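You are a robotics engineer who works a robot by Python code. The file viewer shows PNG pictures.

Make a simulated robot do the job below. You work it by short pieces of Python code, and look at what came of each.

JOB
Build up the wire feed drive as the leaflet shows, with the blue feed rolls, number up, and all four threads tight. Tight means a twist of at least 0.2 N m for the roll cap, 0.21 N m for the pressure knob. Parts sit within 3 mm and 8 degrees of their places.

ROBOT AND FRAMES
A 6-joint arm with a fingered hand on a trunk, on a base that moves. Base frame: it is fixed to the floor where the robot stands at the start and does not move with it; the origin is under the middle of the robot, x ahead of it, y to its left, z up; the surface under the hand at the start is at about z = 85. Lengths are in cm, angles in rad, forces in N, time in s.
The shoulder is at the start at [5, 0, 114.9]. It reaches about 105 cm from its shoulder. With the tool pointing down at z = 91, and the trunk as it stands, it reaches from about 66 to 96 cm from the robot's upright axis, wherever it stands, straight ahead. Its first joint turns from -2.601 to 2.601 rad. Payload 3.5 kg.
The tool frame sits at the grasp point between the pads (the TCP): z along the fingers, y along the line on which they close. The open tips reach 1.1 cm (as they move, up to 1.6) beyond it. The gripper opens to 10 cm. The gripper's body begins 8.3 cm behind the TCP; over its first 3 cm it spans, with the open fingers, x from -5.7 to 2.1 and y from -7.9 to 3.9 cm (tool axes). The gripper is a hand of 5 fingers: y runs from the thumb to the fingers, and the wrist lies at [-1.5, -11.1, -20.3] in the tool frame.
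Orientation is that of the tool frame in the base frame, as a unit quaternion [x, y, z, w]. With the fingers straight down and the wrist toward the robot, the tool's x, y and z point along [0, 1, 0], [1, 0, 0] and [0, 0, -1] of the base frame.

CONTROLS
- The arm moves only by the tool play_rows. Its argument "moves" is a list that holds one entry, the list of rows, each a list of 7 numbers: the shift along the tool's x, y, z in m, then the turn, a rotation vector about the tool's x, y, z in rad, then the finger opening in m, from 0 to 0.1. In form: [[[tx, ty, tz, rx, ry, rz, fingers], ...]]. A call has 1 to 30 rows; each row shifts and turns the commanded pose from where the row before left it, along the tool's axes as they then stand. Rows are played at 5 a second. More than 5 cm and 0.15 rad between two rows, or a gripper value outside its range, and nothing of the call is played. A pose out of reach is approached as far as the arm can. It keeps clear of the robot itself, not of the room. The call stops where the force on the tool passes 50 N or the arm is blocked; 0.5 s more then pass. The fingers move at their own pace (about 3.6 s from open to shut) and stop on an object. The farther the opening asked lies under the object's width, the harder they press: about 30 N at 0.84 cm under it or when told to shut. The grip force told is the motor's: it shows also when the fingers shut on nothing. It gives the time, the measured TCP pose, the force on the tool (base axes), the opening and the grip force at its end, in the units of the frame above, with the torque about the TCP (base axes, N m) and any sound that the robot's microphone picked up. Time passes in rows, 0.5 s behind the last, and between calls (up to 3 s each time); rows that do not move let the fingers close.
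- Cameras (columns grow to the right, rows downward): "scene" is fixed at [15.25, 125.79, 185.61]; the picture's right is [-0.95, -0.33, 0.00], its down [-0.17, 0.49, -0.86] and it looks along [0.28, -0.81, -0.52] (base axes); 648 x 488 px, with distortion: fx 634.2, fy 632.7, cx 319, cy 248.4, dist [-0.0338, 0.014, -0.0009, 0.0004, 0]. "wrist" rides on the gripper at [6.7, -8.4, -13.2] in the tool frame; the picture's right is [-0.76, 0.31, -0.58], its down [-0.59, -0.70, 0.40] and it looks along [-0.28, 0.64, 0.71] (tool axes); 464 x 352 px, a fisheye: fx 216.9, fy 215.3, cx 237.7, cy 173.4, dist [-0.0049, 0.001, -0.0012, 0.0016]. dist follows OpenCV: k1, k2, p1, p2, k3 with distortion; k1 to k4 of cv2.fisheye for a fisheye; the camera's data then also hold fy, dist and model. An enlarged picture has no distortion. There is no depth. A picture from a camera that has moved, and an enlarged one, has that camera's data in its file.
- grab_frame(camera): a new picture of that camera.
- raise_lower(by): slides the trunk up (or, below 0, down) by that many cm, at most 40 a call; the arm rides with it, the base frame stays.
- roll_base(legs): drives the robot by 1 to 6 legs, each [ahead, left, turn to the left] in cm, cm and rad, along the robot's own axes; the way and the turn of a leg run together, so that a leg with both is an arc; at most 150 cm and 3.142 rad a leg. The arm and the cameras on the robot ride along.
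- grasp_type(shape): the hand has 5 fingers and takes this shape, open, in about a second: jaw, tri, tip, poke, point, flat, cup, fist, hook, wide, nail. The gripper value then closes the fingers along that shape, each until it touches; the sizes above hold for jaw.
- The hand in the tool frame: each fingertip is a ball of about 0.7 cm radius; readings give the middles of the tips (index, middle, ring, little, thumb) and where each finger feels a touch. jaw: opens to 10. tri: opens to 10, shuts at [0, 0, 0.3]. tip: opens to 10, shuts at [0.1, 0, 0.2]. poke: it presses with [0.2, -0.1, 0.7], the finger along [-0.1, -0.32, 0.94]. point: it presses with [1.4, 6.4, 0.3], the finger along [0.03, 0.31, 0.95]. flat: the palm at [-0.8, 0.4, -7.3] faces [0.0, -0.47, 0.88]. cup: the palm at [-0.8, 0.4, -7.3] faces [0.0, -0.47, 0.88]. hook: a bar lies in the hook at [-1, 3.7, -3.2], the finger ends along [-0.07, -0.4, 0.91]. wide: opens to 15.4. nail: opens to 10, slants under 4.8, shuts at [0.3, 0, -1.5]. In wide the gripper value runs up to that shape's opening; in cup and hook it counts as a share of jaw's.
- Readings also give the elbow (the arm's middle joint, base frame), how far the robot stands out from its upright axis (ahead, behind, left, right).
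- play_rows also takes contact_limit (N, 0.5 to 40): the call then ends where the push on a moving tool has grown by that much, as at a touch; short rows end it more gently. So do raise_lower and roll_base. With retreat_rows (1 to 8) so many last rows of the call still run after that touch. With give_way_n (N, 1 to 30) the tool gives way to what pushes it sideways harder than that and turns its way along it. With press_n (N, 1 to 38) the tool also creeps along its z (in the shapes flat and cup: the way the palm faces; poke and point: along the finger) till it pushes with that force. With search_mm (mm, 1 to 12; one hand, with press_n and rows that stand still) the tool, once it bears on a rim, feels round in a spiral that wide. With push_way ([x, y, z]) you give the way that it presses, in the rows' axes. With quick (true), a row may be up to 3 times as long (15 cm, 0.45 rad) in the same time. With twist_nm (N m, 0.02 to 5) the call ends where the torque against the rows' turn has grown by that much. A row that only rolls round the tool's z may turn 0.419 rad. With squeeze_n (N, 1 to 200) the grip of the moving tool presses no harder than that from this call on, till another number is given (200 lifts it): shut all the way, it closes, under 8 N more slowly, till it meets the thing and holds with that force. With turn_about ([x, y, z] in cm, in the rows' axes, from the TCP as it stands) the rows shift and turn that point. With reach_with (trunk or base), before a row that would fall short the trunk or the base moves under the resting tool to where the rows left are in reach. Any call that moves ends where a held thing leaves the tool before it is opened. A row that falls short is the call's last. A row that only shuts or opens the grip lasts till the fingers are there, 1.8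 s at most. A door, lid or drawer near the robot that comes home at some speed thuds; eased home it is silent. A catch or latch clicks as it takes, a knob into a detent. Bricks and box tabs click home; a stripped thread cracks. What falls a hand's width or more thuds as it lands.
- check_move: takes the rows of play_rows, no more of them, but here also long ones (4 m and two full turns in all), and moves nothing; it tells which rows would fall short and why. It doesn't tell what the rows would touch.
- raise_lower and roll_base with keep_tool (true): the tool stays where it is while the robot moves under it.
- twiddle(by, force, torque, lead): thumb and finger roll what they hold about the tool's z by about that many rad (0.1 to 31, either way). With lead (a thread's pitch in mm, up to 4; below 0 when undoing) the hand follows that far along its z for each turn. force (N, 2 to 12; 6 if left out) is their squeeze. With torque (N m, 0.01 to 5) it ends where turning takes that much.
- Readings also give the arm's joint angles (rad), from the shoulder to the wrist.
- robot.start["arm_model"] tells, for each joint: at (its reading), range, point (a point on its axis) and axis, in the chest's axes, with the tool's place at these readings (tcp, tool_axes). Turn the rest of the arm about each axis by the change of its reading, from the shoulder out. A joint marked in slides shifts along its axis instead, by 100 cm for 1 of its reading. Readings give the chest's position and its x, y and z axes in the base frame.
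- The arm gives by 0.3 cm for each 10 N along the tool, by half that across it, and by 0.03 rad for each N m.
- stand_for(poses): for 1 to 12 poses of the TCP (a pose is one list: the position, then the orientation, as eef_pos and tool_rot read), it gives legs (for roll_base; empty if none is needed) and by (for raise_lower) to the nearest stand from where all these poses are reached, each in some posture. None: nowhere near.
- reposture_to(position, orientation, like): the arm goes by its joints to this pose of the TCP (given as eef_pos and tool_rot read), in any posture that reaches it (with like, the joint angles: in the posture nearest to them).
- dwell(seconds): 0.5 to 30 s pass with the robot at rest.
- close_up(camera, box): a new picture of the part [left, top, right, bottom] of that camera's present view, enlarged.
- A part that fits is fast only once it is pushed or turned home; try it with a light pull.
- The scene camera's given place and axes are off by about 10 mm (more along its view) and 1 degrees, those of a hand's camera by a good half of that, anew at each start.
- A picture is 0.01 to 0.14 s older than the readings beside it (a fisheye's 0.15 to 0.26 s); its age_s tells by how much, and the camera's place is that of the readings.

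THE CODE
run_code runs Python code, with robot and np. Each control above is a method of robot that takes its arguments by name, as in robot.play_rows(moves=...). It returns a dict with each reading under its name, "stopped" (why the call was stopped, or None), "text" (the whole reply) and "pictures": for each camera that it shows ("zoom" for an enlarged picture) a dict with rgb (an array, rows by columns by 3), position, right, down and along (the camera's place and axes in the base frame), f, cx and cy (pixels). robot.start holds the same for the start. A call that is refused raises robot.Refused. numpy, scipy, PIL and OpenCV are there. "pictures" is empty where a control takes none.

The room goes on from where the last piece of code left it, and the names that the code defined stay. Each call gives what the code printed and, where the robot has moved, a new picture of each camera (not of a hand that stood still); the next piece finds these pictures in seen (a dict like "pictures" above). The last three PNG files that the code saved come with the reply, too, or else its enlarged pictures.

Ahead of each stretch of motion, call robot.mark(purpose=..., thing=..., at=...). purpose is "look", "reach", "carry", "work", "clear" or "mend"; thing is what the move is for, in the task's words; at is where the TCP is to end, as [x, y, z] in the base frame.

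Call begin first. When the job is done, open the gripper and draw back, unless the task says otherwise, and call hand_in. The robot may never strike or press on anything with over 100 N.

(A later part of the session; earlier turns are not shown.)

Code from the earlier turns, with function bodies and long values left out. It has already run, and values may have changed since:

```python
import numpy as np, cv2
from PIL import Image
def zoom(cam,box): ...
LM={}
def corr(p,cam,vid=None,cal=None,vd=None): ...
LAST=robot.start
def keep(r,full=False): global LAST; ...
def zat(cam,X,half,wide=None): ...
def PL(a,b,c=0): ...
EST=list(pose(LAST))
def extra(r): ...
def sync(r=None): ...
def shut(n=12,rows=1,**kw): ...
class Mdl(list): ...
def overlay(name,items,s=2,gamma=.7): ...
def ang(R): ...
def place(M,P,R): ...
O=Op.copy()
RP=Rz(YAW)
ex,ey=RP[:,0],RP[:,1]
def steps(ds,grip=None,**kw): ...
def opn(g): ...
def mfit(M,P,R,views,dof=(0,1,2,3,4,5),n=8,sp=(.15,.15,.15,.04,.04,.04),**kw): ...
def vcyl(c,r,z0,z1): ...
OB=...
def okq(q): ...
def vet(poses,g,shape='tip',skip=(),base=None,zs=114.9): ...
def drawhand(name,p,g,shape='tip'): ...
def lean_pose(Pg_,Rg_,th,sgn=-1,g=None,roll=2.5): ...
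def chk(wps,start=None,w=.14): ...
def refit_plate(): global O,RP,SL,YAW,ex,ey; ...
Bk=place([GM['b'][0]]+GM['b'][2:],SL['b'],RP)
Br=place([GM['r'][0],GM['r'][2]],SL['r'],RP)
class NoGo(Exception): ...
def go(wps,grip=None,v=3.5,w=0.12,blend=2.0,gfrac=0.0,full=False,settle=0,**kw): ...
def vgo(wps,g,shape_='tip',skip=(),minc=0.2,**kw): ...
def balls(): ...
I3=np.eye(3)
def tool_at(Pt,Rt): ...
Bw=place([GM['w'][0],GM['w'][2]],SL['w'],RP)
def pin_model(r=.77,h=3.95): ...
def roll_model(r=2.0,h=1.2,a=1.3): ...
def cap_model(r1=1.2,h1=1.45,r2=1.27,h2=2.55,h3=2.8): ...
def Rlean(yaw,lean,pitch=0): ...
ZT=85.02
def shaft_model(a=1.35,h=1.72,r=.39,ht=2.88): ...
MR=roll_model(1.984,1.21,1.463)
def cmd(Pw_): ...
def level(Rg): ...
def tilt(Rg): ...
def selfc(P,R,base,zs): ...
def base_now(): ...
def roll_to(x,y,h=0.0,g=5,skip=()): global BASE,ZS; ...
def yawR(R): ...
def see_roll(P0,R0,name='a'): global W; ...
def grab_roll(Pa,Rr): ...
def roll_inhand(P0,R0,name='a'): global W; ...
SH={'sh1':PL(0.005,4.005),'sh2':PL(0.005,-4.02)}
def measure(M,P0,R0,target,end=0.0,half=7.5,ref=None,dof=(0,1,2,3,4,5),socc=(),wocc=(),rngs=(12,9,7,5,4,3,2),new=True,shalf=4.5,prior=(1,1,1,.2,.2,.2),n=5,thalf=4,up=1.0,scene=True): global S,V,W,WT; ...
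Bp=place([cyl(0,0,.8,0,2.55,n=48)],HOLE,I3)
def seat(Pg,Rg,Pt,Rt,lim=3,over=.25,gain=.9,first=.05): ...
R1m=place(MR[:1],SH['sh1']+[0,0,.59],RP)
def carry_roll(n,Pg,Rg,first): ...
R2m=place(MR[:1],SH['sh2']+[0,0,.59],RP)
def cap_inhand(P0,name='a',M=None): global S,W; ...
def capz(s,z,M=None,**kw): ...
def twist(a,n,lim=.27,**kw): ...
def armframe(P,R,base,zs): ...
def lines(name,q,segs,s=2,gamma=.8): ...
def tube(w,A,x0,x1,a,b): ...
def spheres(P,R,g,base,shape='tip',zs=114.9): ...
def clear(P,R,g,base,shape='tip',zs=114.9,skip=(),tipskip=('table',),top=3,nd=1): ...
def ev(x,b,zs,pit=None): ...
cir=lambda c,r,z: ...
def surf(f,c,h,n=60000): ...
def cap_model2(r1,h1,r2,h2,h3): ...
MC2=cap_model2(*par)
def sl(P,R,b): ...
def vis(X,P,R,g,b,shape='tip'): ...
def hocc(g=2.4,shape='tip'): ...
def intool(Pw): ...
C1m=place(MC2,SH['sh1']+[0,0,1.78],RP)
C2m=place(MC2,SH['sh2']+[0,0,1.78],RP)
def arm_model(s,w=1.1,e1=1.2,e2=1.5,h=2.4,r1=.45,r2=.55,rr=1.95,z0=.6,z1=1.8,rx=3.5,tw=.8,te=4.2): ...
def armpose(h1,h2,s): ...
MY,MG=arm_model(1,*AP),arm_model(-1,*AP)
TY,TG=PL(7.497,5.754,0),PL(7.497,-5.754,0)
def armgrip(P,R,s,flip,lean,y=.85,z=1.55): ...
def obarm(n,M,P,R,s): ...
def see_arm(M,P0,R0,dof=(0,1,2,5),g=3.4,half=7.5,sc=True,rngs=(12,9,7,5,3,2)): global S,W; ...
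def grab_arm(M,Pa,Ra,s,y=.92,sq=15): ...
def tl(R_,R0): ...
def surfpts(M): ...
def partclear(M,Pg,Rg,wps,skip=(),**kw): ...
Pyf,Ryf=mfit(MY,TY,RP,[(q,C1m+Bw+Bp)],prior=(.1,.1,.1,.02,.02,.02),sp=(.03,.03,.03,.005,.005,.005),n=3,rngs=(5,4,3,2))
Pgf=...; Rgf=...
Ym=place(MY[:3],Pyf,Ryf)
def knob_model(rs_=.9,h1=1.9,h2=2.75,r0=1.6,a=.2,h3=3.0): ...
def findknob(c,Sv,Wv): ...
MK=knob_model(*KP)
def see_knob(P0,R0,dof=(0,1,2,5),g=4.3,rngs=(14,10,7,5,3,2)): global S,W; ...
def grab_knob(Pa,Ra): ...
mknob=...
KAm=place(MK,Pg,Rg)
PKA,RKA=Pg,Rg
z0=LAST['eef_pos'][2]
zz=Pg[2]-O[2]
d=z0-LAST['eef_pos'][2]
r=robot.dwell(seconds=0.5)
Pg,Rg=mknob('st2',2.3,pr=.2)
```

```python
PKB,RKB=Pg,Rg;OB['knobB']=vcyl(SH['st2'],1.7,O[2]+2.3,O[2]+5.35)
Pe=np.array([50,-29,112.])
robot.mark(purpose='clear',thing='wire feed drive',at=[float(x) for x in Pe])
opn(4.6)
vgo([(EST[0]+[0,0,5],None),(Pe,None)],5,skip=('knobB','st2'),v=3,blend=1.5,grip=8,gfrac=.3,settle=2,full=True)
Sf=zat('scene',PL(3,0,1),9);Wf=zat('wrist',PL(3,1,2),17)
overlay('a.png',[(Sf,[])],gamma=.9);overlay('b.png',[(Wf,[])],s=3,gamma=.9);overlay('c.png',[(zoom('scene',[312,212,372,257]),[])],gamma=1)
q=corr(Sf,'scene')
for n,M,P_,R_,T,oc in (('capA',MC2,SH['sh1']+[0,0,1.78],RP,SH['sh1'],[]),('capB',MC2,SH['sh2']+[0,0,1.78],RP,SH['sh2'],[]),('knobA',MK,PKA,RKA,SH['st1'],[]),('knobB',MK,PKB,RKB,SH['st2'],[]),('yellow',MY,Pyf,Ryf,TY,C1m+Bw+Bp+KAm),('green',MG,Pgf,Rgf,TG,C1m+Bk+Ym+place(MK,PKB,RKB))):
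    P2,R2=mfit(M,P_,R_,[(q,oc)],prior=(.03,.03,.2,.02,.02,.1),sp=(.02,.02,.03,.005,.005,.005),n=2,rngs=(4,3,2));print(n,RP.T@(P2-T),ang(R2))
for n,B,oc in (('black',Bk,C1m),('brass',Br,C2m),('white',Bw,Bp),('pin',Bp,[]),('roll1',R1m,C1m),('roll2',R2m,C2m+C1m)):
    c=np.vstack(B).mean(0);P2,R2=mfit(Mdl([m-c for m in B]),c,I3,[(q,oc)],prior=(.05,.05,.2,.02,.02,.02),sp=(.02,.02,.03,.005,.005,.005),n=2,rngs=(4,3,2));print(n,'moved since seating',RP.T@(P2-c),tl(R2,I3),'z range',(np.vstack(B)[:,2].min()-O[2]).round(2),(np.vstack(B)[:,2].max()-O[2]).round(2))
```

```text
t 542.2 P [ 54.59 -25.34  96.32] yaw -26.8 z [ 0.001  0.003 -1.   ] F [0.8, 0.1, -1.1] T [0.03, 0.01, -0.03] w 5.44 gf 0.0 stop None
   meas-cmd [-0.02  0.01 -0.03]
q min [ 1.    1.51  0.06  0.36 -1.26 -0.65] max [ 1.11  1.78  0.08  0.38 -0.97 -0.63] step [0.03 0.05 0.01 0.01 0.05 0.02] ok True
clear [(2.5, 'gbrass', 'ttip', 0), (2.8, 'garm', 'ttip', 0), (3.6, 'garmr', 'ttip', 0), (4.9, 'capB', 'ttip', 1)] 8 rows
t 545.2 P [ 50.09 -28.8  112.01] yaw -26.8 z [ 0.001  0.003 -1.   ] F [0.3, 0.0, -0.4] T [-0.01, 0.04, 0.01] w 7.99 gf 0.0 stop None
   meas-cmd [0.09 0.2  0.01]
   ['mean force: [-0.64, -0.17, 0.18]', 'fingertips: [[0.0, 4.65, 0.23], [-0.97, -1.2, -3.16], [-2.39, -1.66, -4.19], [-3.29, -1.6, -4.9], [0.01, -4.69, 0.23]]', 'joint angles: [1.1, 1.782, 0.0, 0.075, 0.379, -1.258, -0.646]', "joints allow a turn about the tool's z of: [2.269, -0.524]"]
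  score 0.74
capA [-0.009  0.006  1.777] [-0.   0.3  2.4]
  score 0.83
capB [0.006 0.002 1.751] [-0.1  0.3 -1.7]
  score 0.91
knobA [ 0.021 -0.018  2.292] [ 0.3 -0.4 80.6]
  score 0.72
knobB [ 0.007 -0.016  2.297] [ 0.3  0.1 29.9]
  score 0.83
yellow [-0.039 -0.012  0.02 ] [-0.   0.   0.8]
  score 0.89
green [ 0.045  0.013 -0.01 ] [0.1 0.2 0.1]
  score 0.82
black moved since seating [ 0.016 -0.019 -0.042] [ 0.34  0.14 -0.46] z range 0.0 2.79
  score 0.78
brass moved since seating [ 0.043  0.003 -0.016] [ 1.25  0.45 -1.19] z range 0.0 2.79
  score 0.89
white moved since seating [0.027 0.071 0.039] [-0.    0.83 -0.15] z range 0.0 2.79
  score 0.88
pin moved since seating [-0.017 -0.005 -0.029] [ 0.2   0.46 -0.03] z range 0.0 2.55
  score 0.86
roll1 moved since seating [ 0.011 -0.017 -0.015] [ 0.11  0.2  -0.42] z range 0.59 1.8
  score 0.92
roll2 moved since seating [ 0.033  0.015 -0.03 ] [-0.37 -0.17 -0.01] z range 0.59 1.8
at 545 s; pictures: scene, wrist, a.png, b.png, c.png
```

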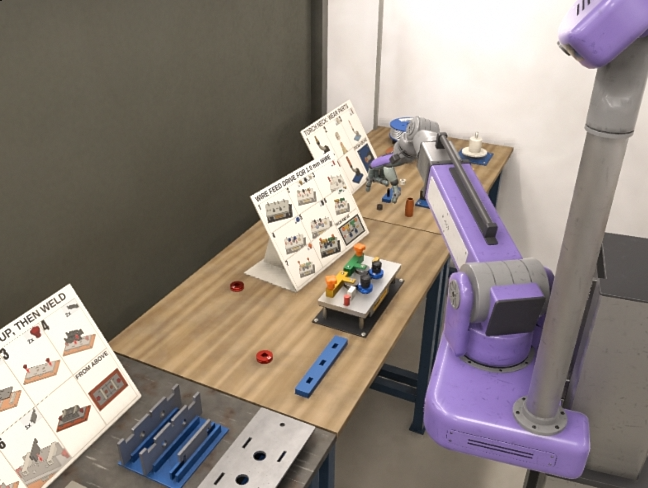

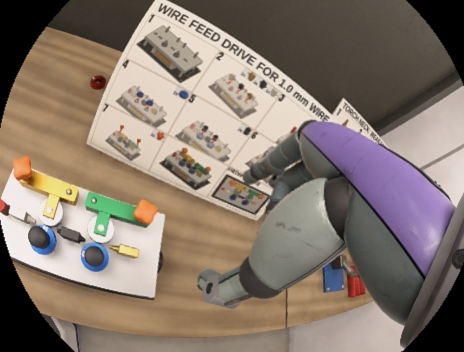

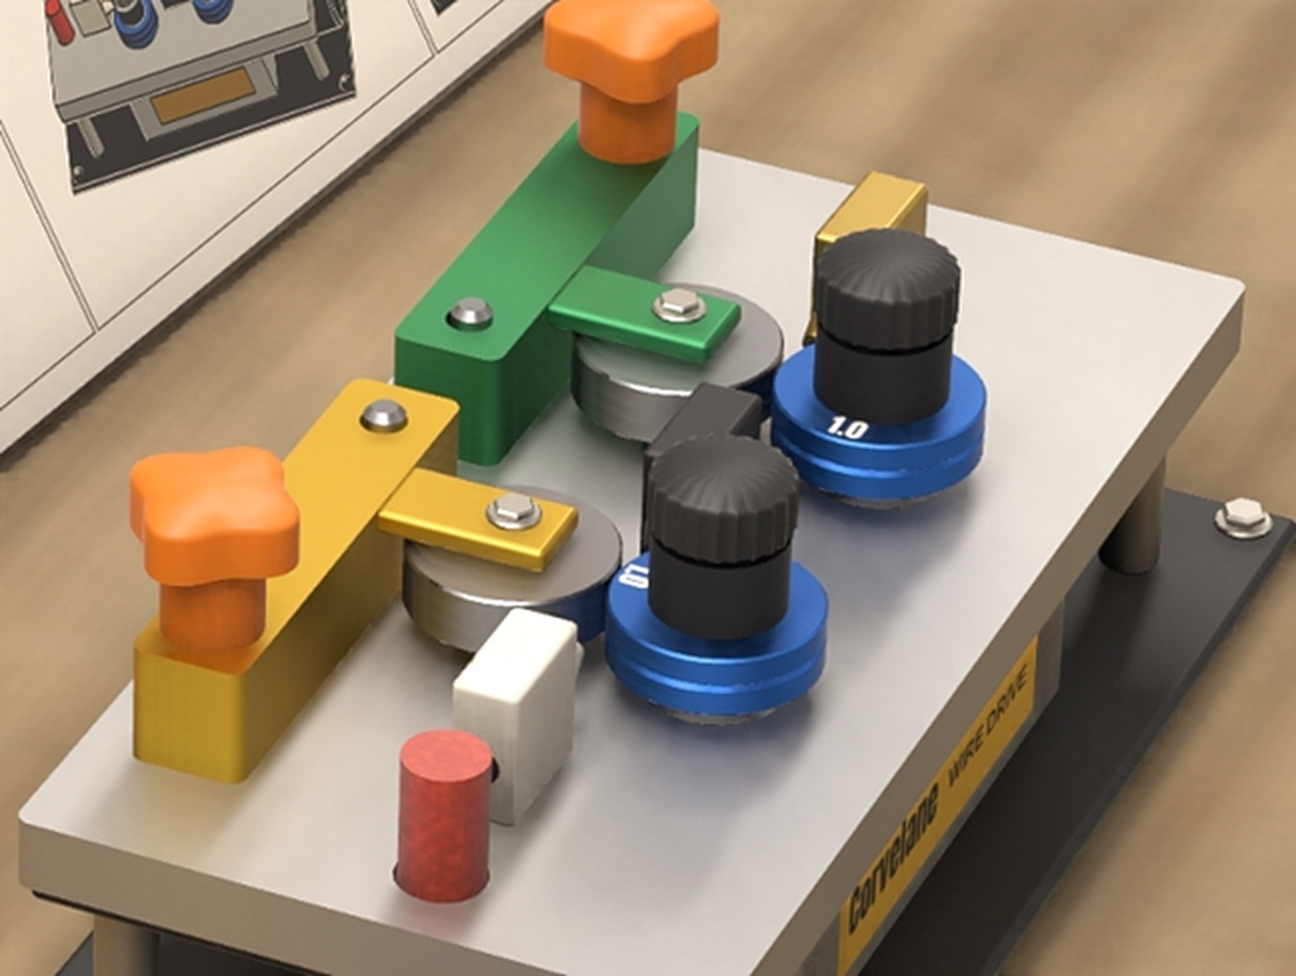

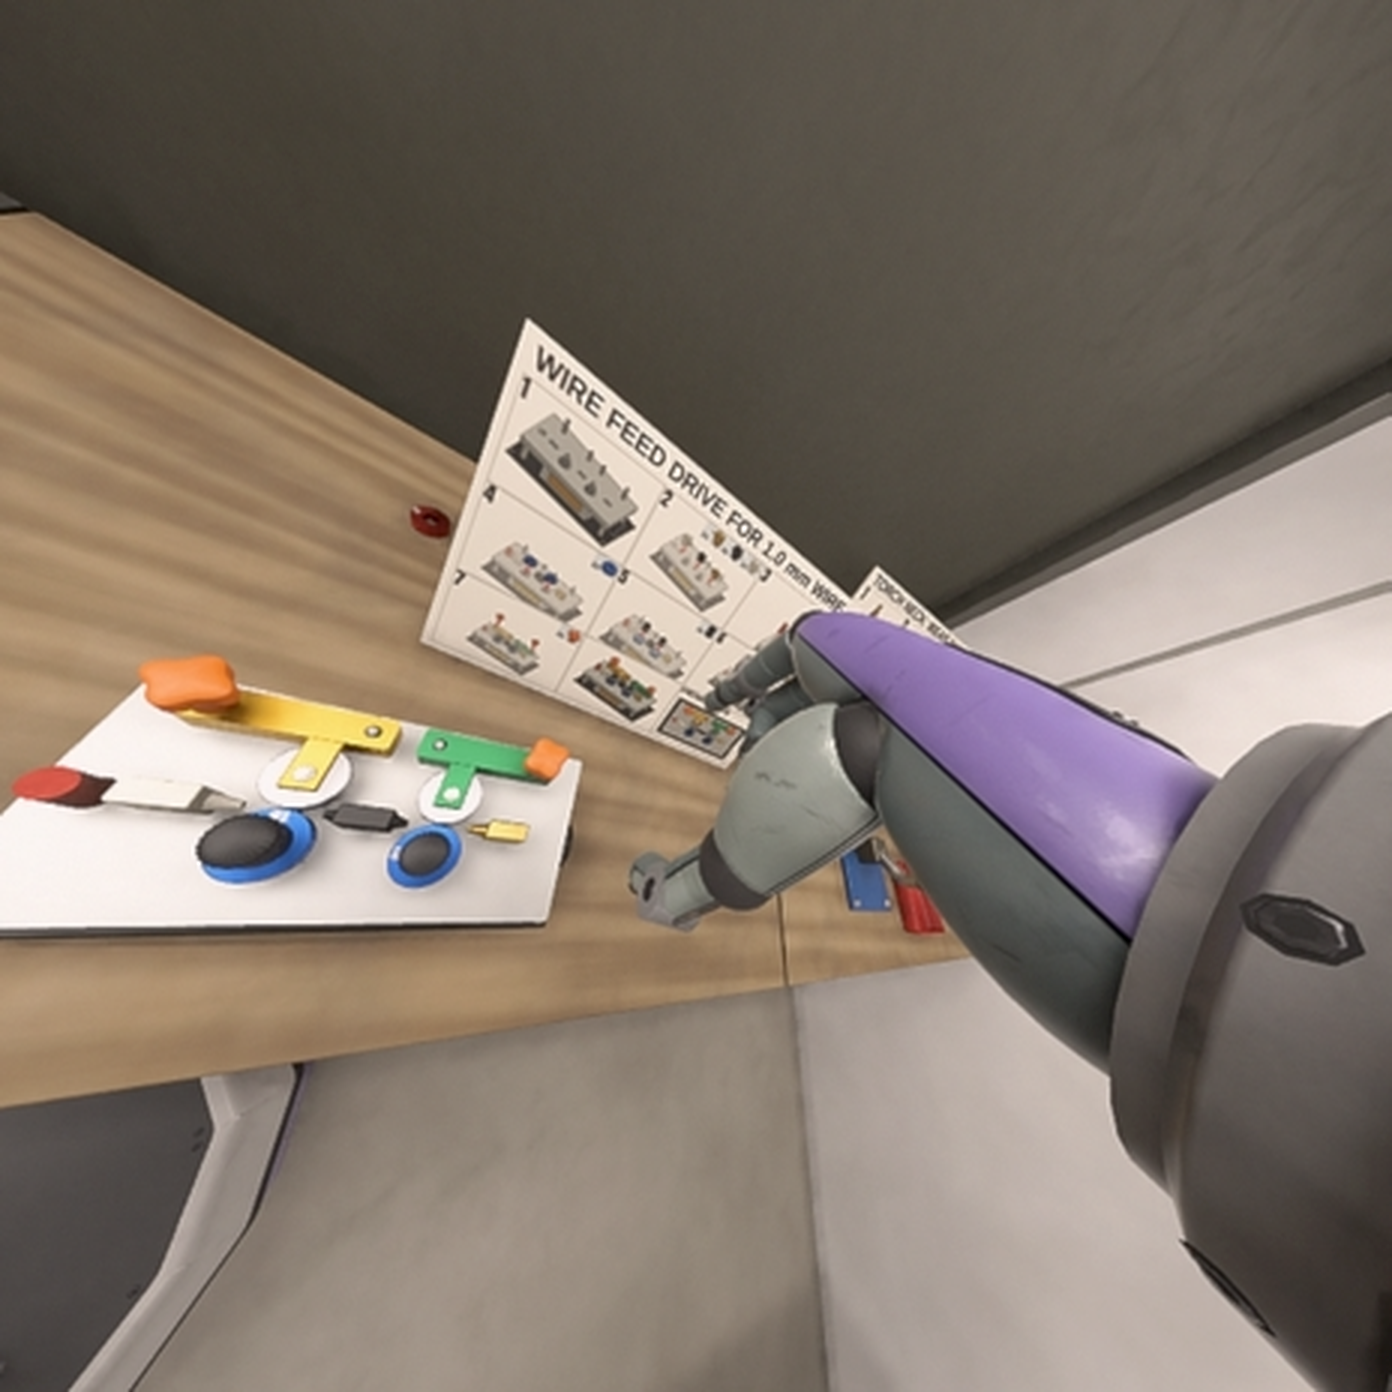

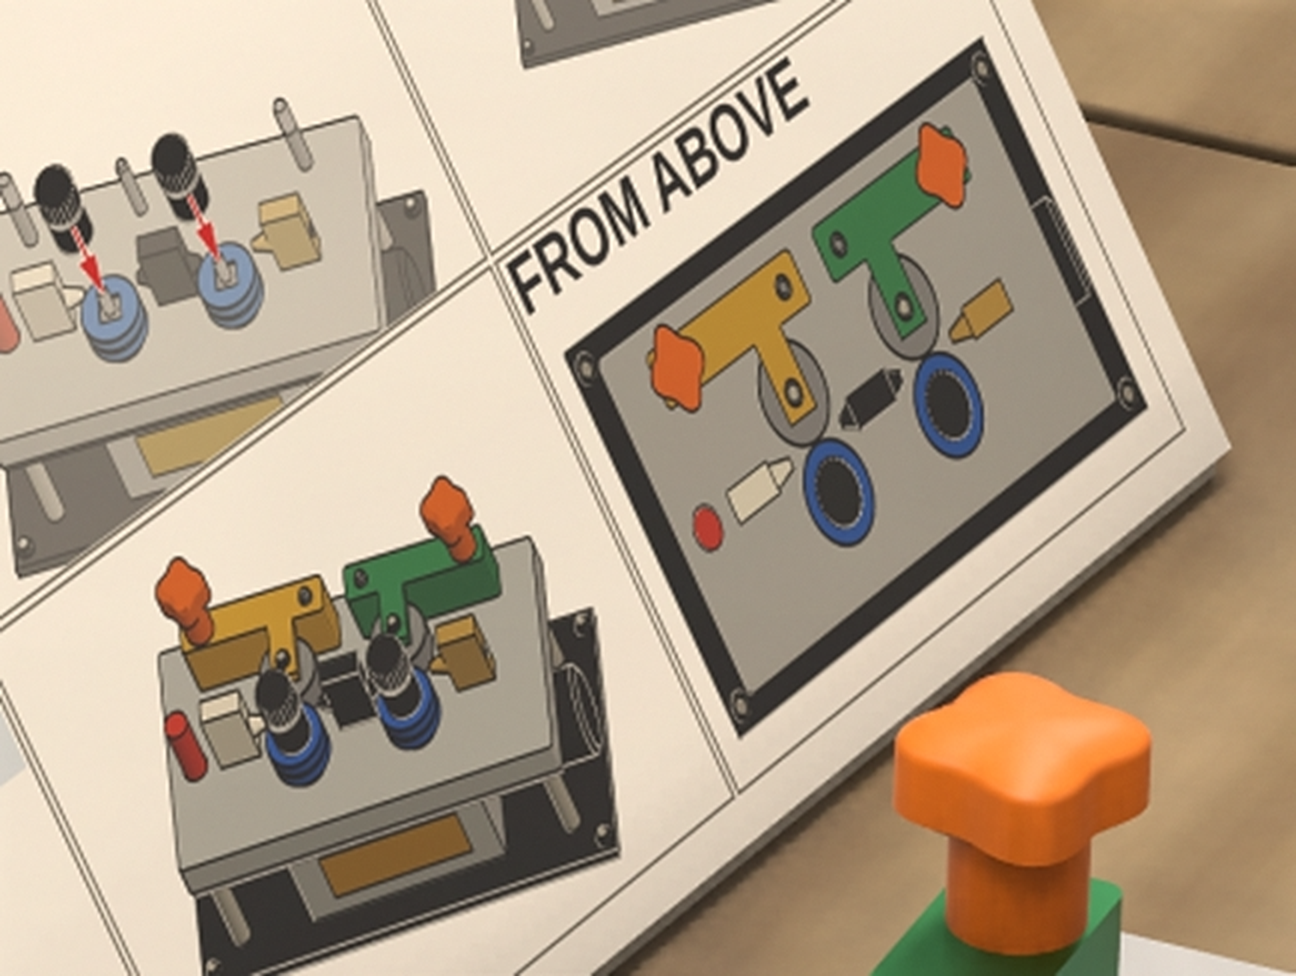

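```python
a=robot.start['pictures']['scene']['rgb'];b=robot.grab_frame(camera='scene')['pictures']['scene']['rgb']
Image.fromarray(np.hstack([a[90:488,90:520],b[90:488,90:520]])).resize((1720,796),Image.LANCZOS).save('a.png')
for n in('red1t','red2t'):
    P0=np.array([*LM[n][:2],ZT]);Sx=zat('scene',P0+[0,0,.6],4);P2,_=mfit(Mdl(MR[:1]),P0,I3,[(corr(Sx,'scene'),[])],dof=(0,1),n=2);print(n,P2-P0)
```

```text
score 0.84
red1t [-0.027  0.041  0.   ]
  score 0.68
red2t [ 0.014 -0.037  0.   ]
at 545 s; pictures: a.png
```

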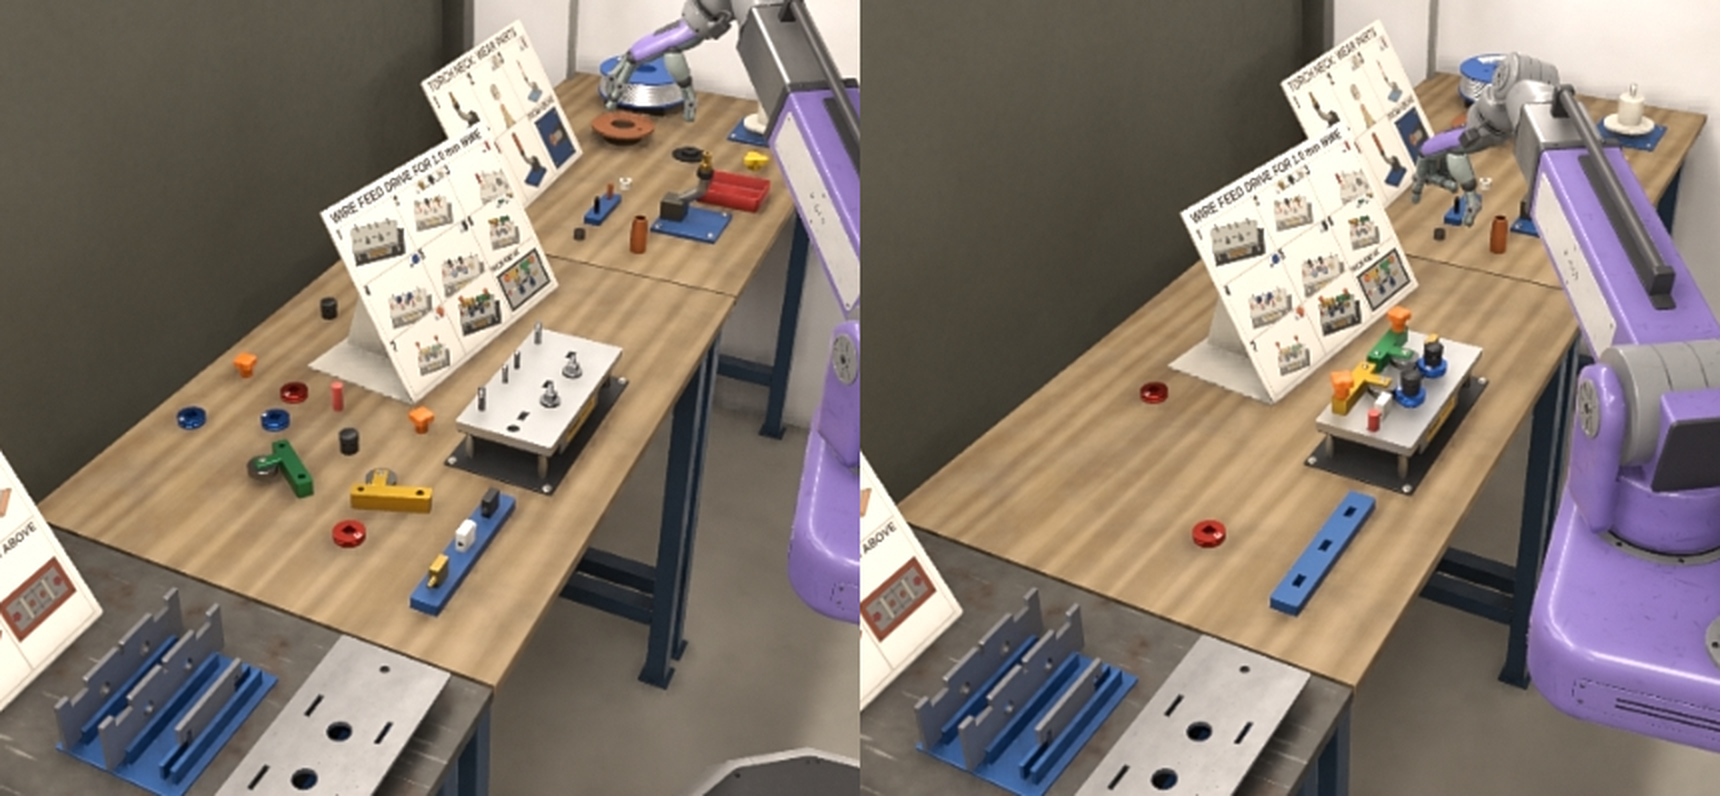

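Request:
hand_in()

```text
Handed in.
```

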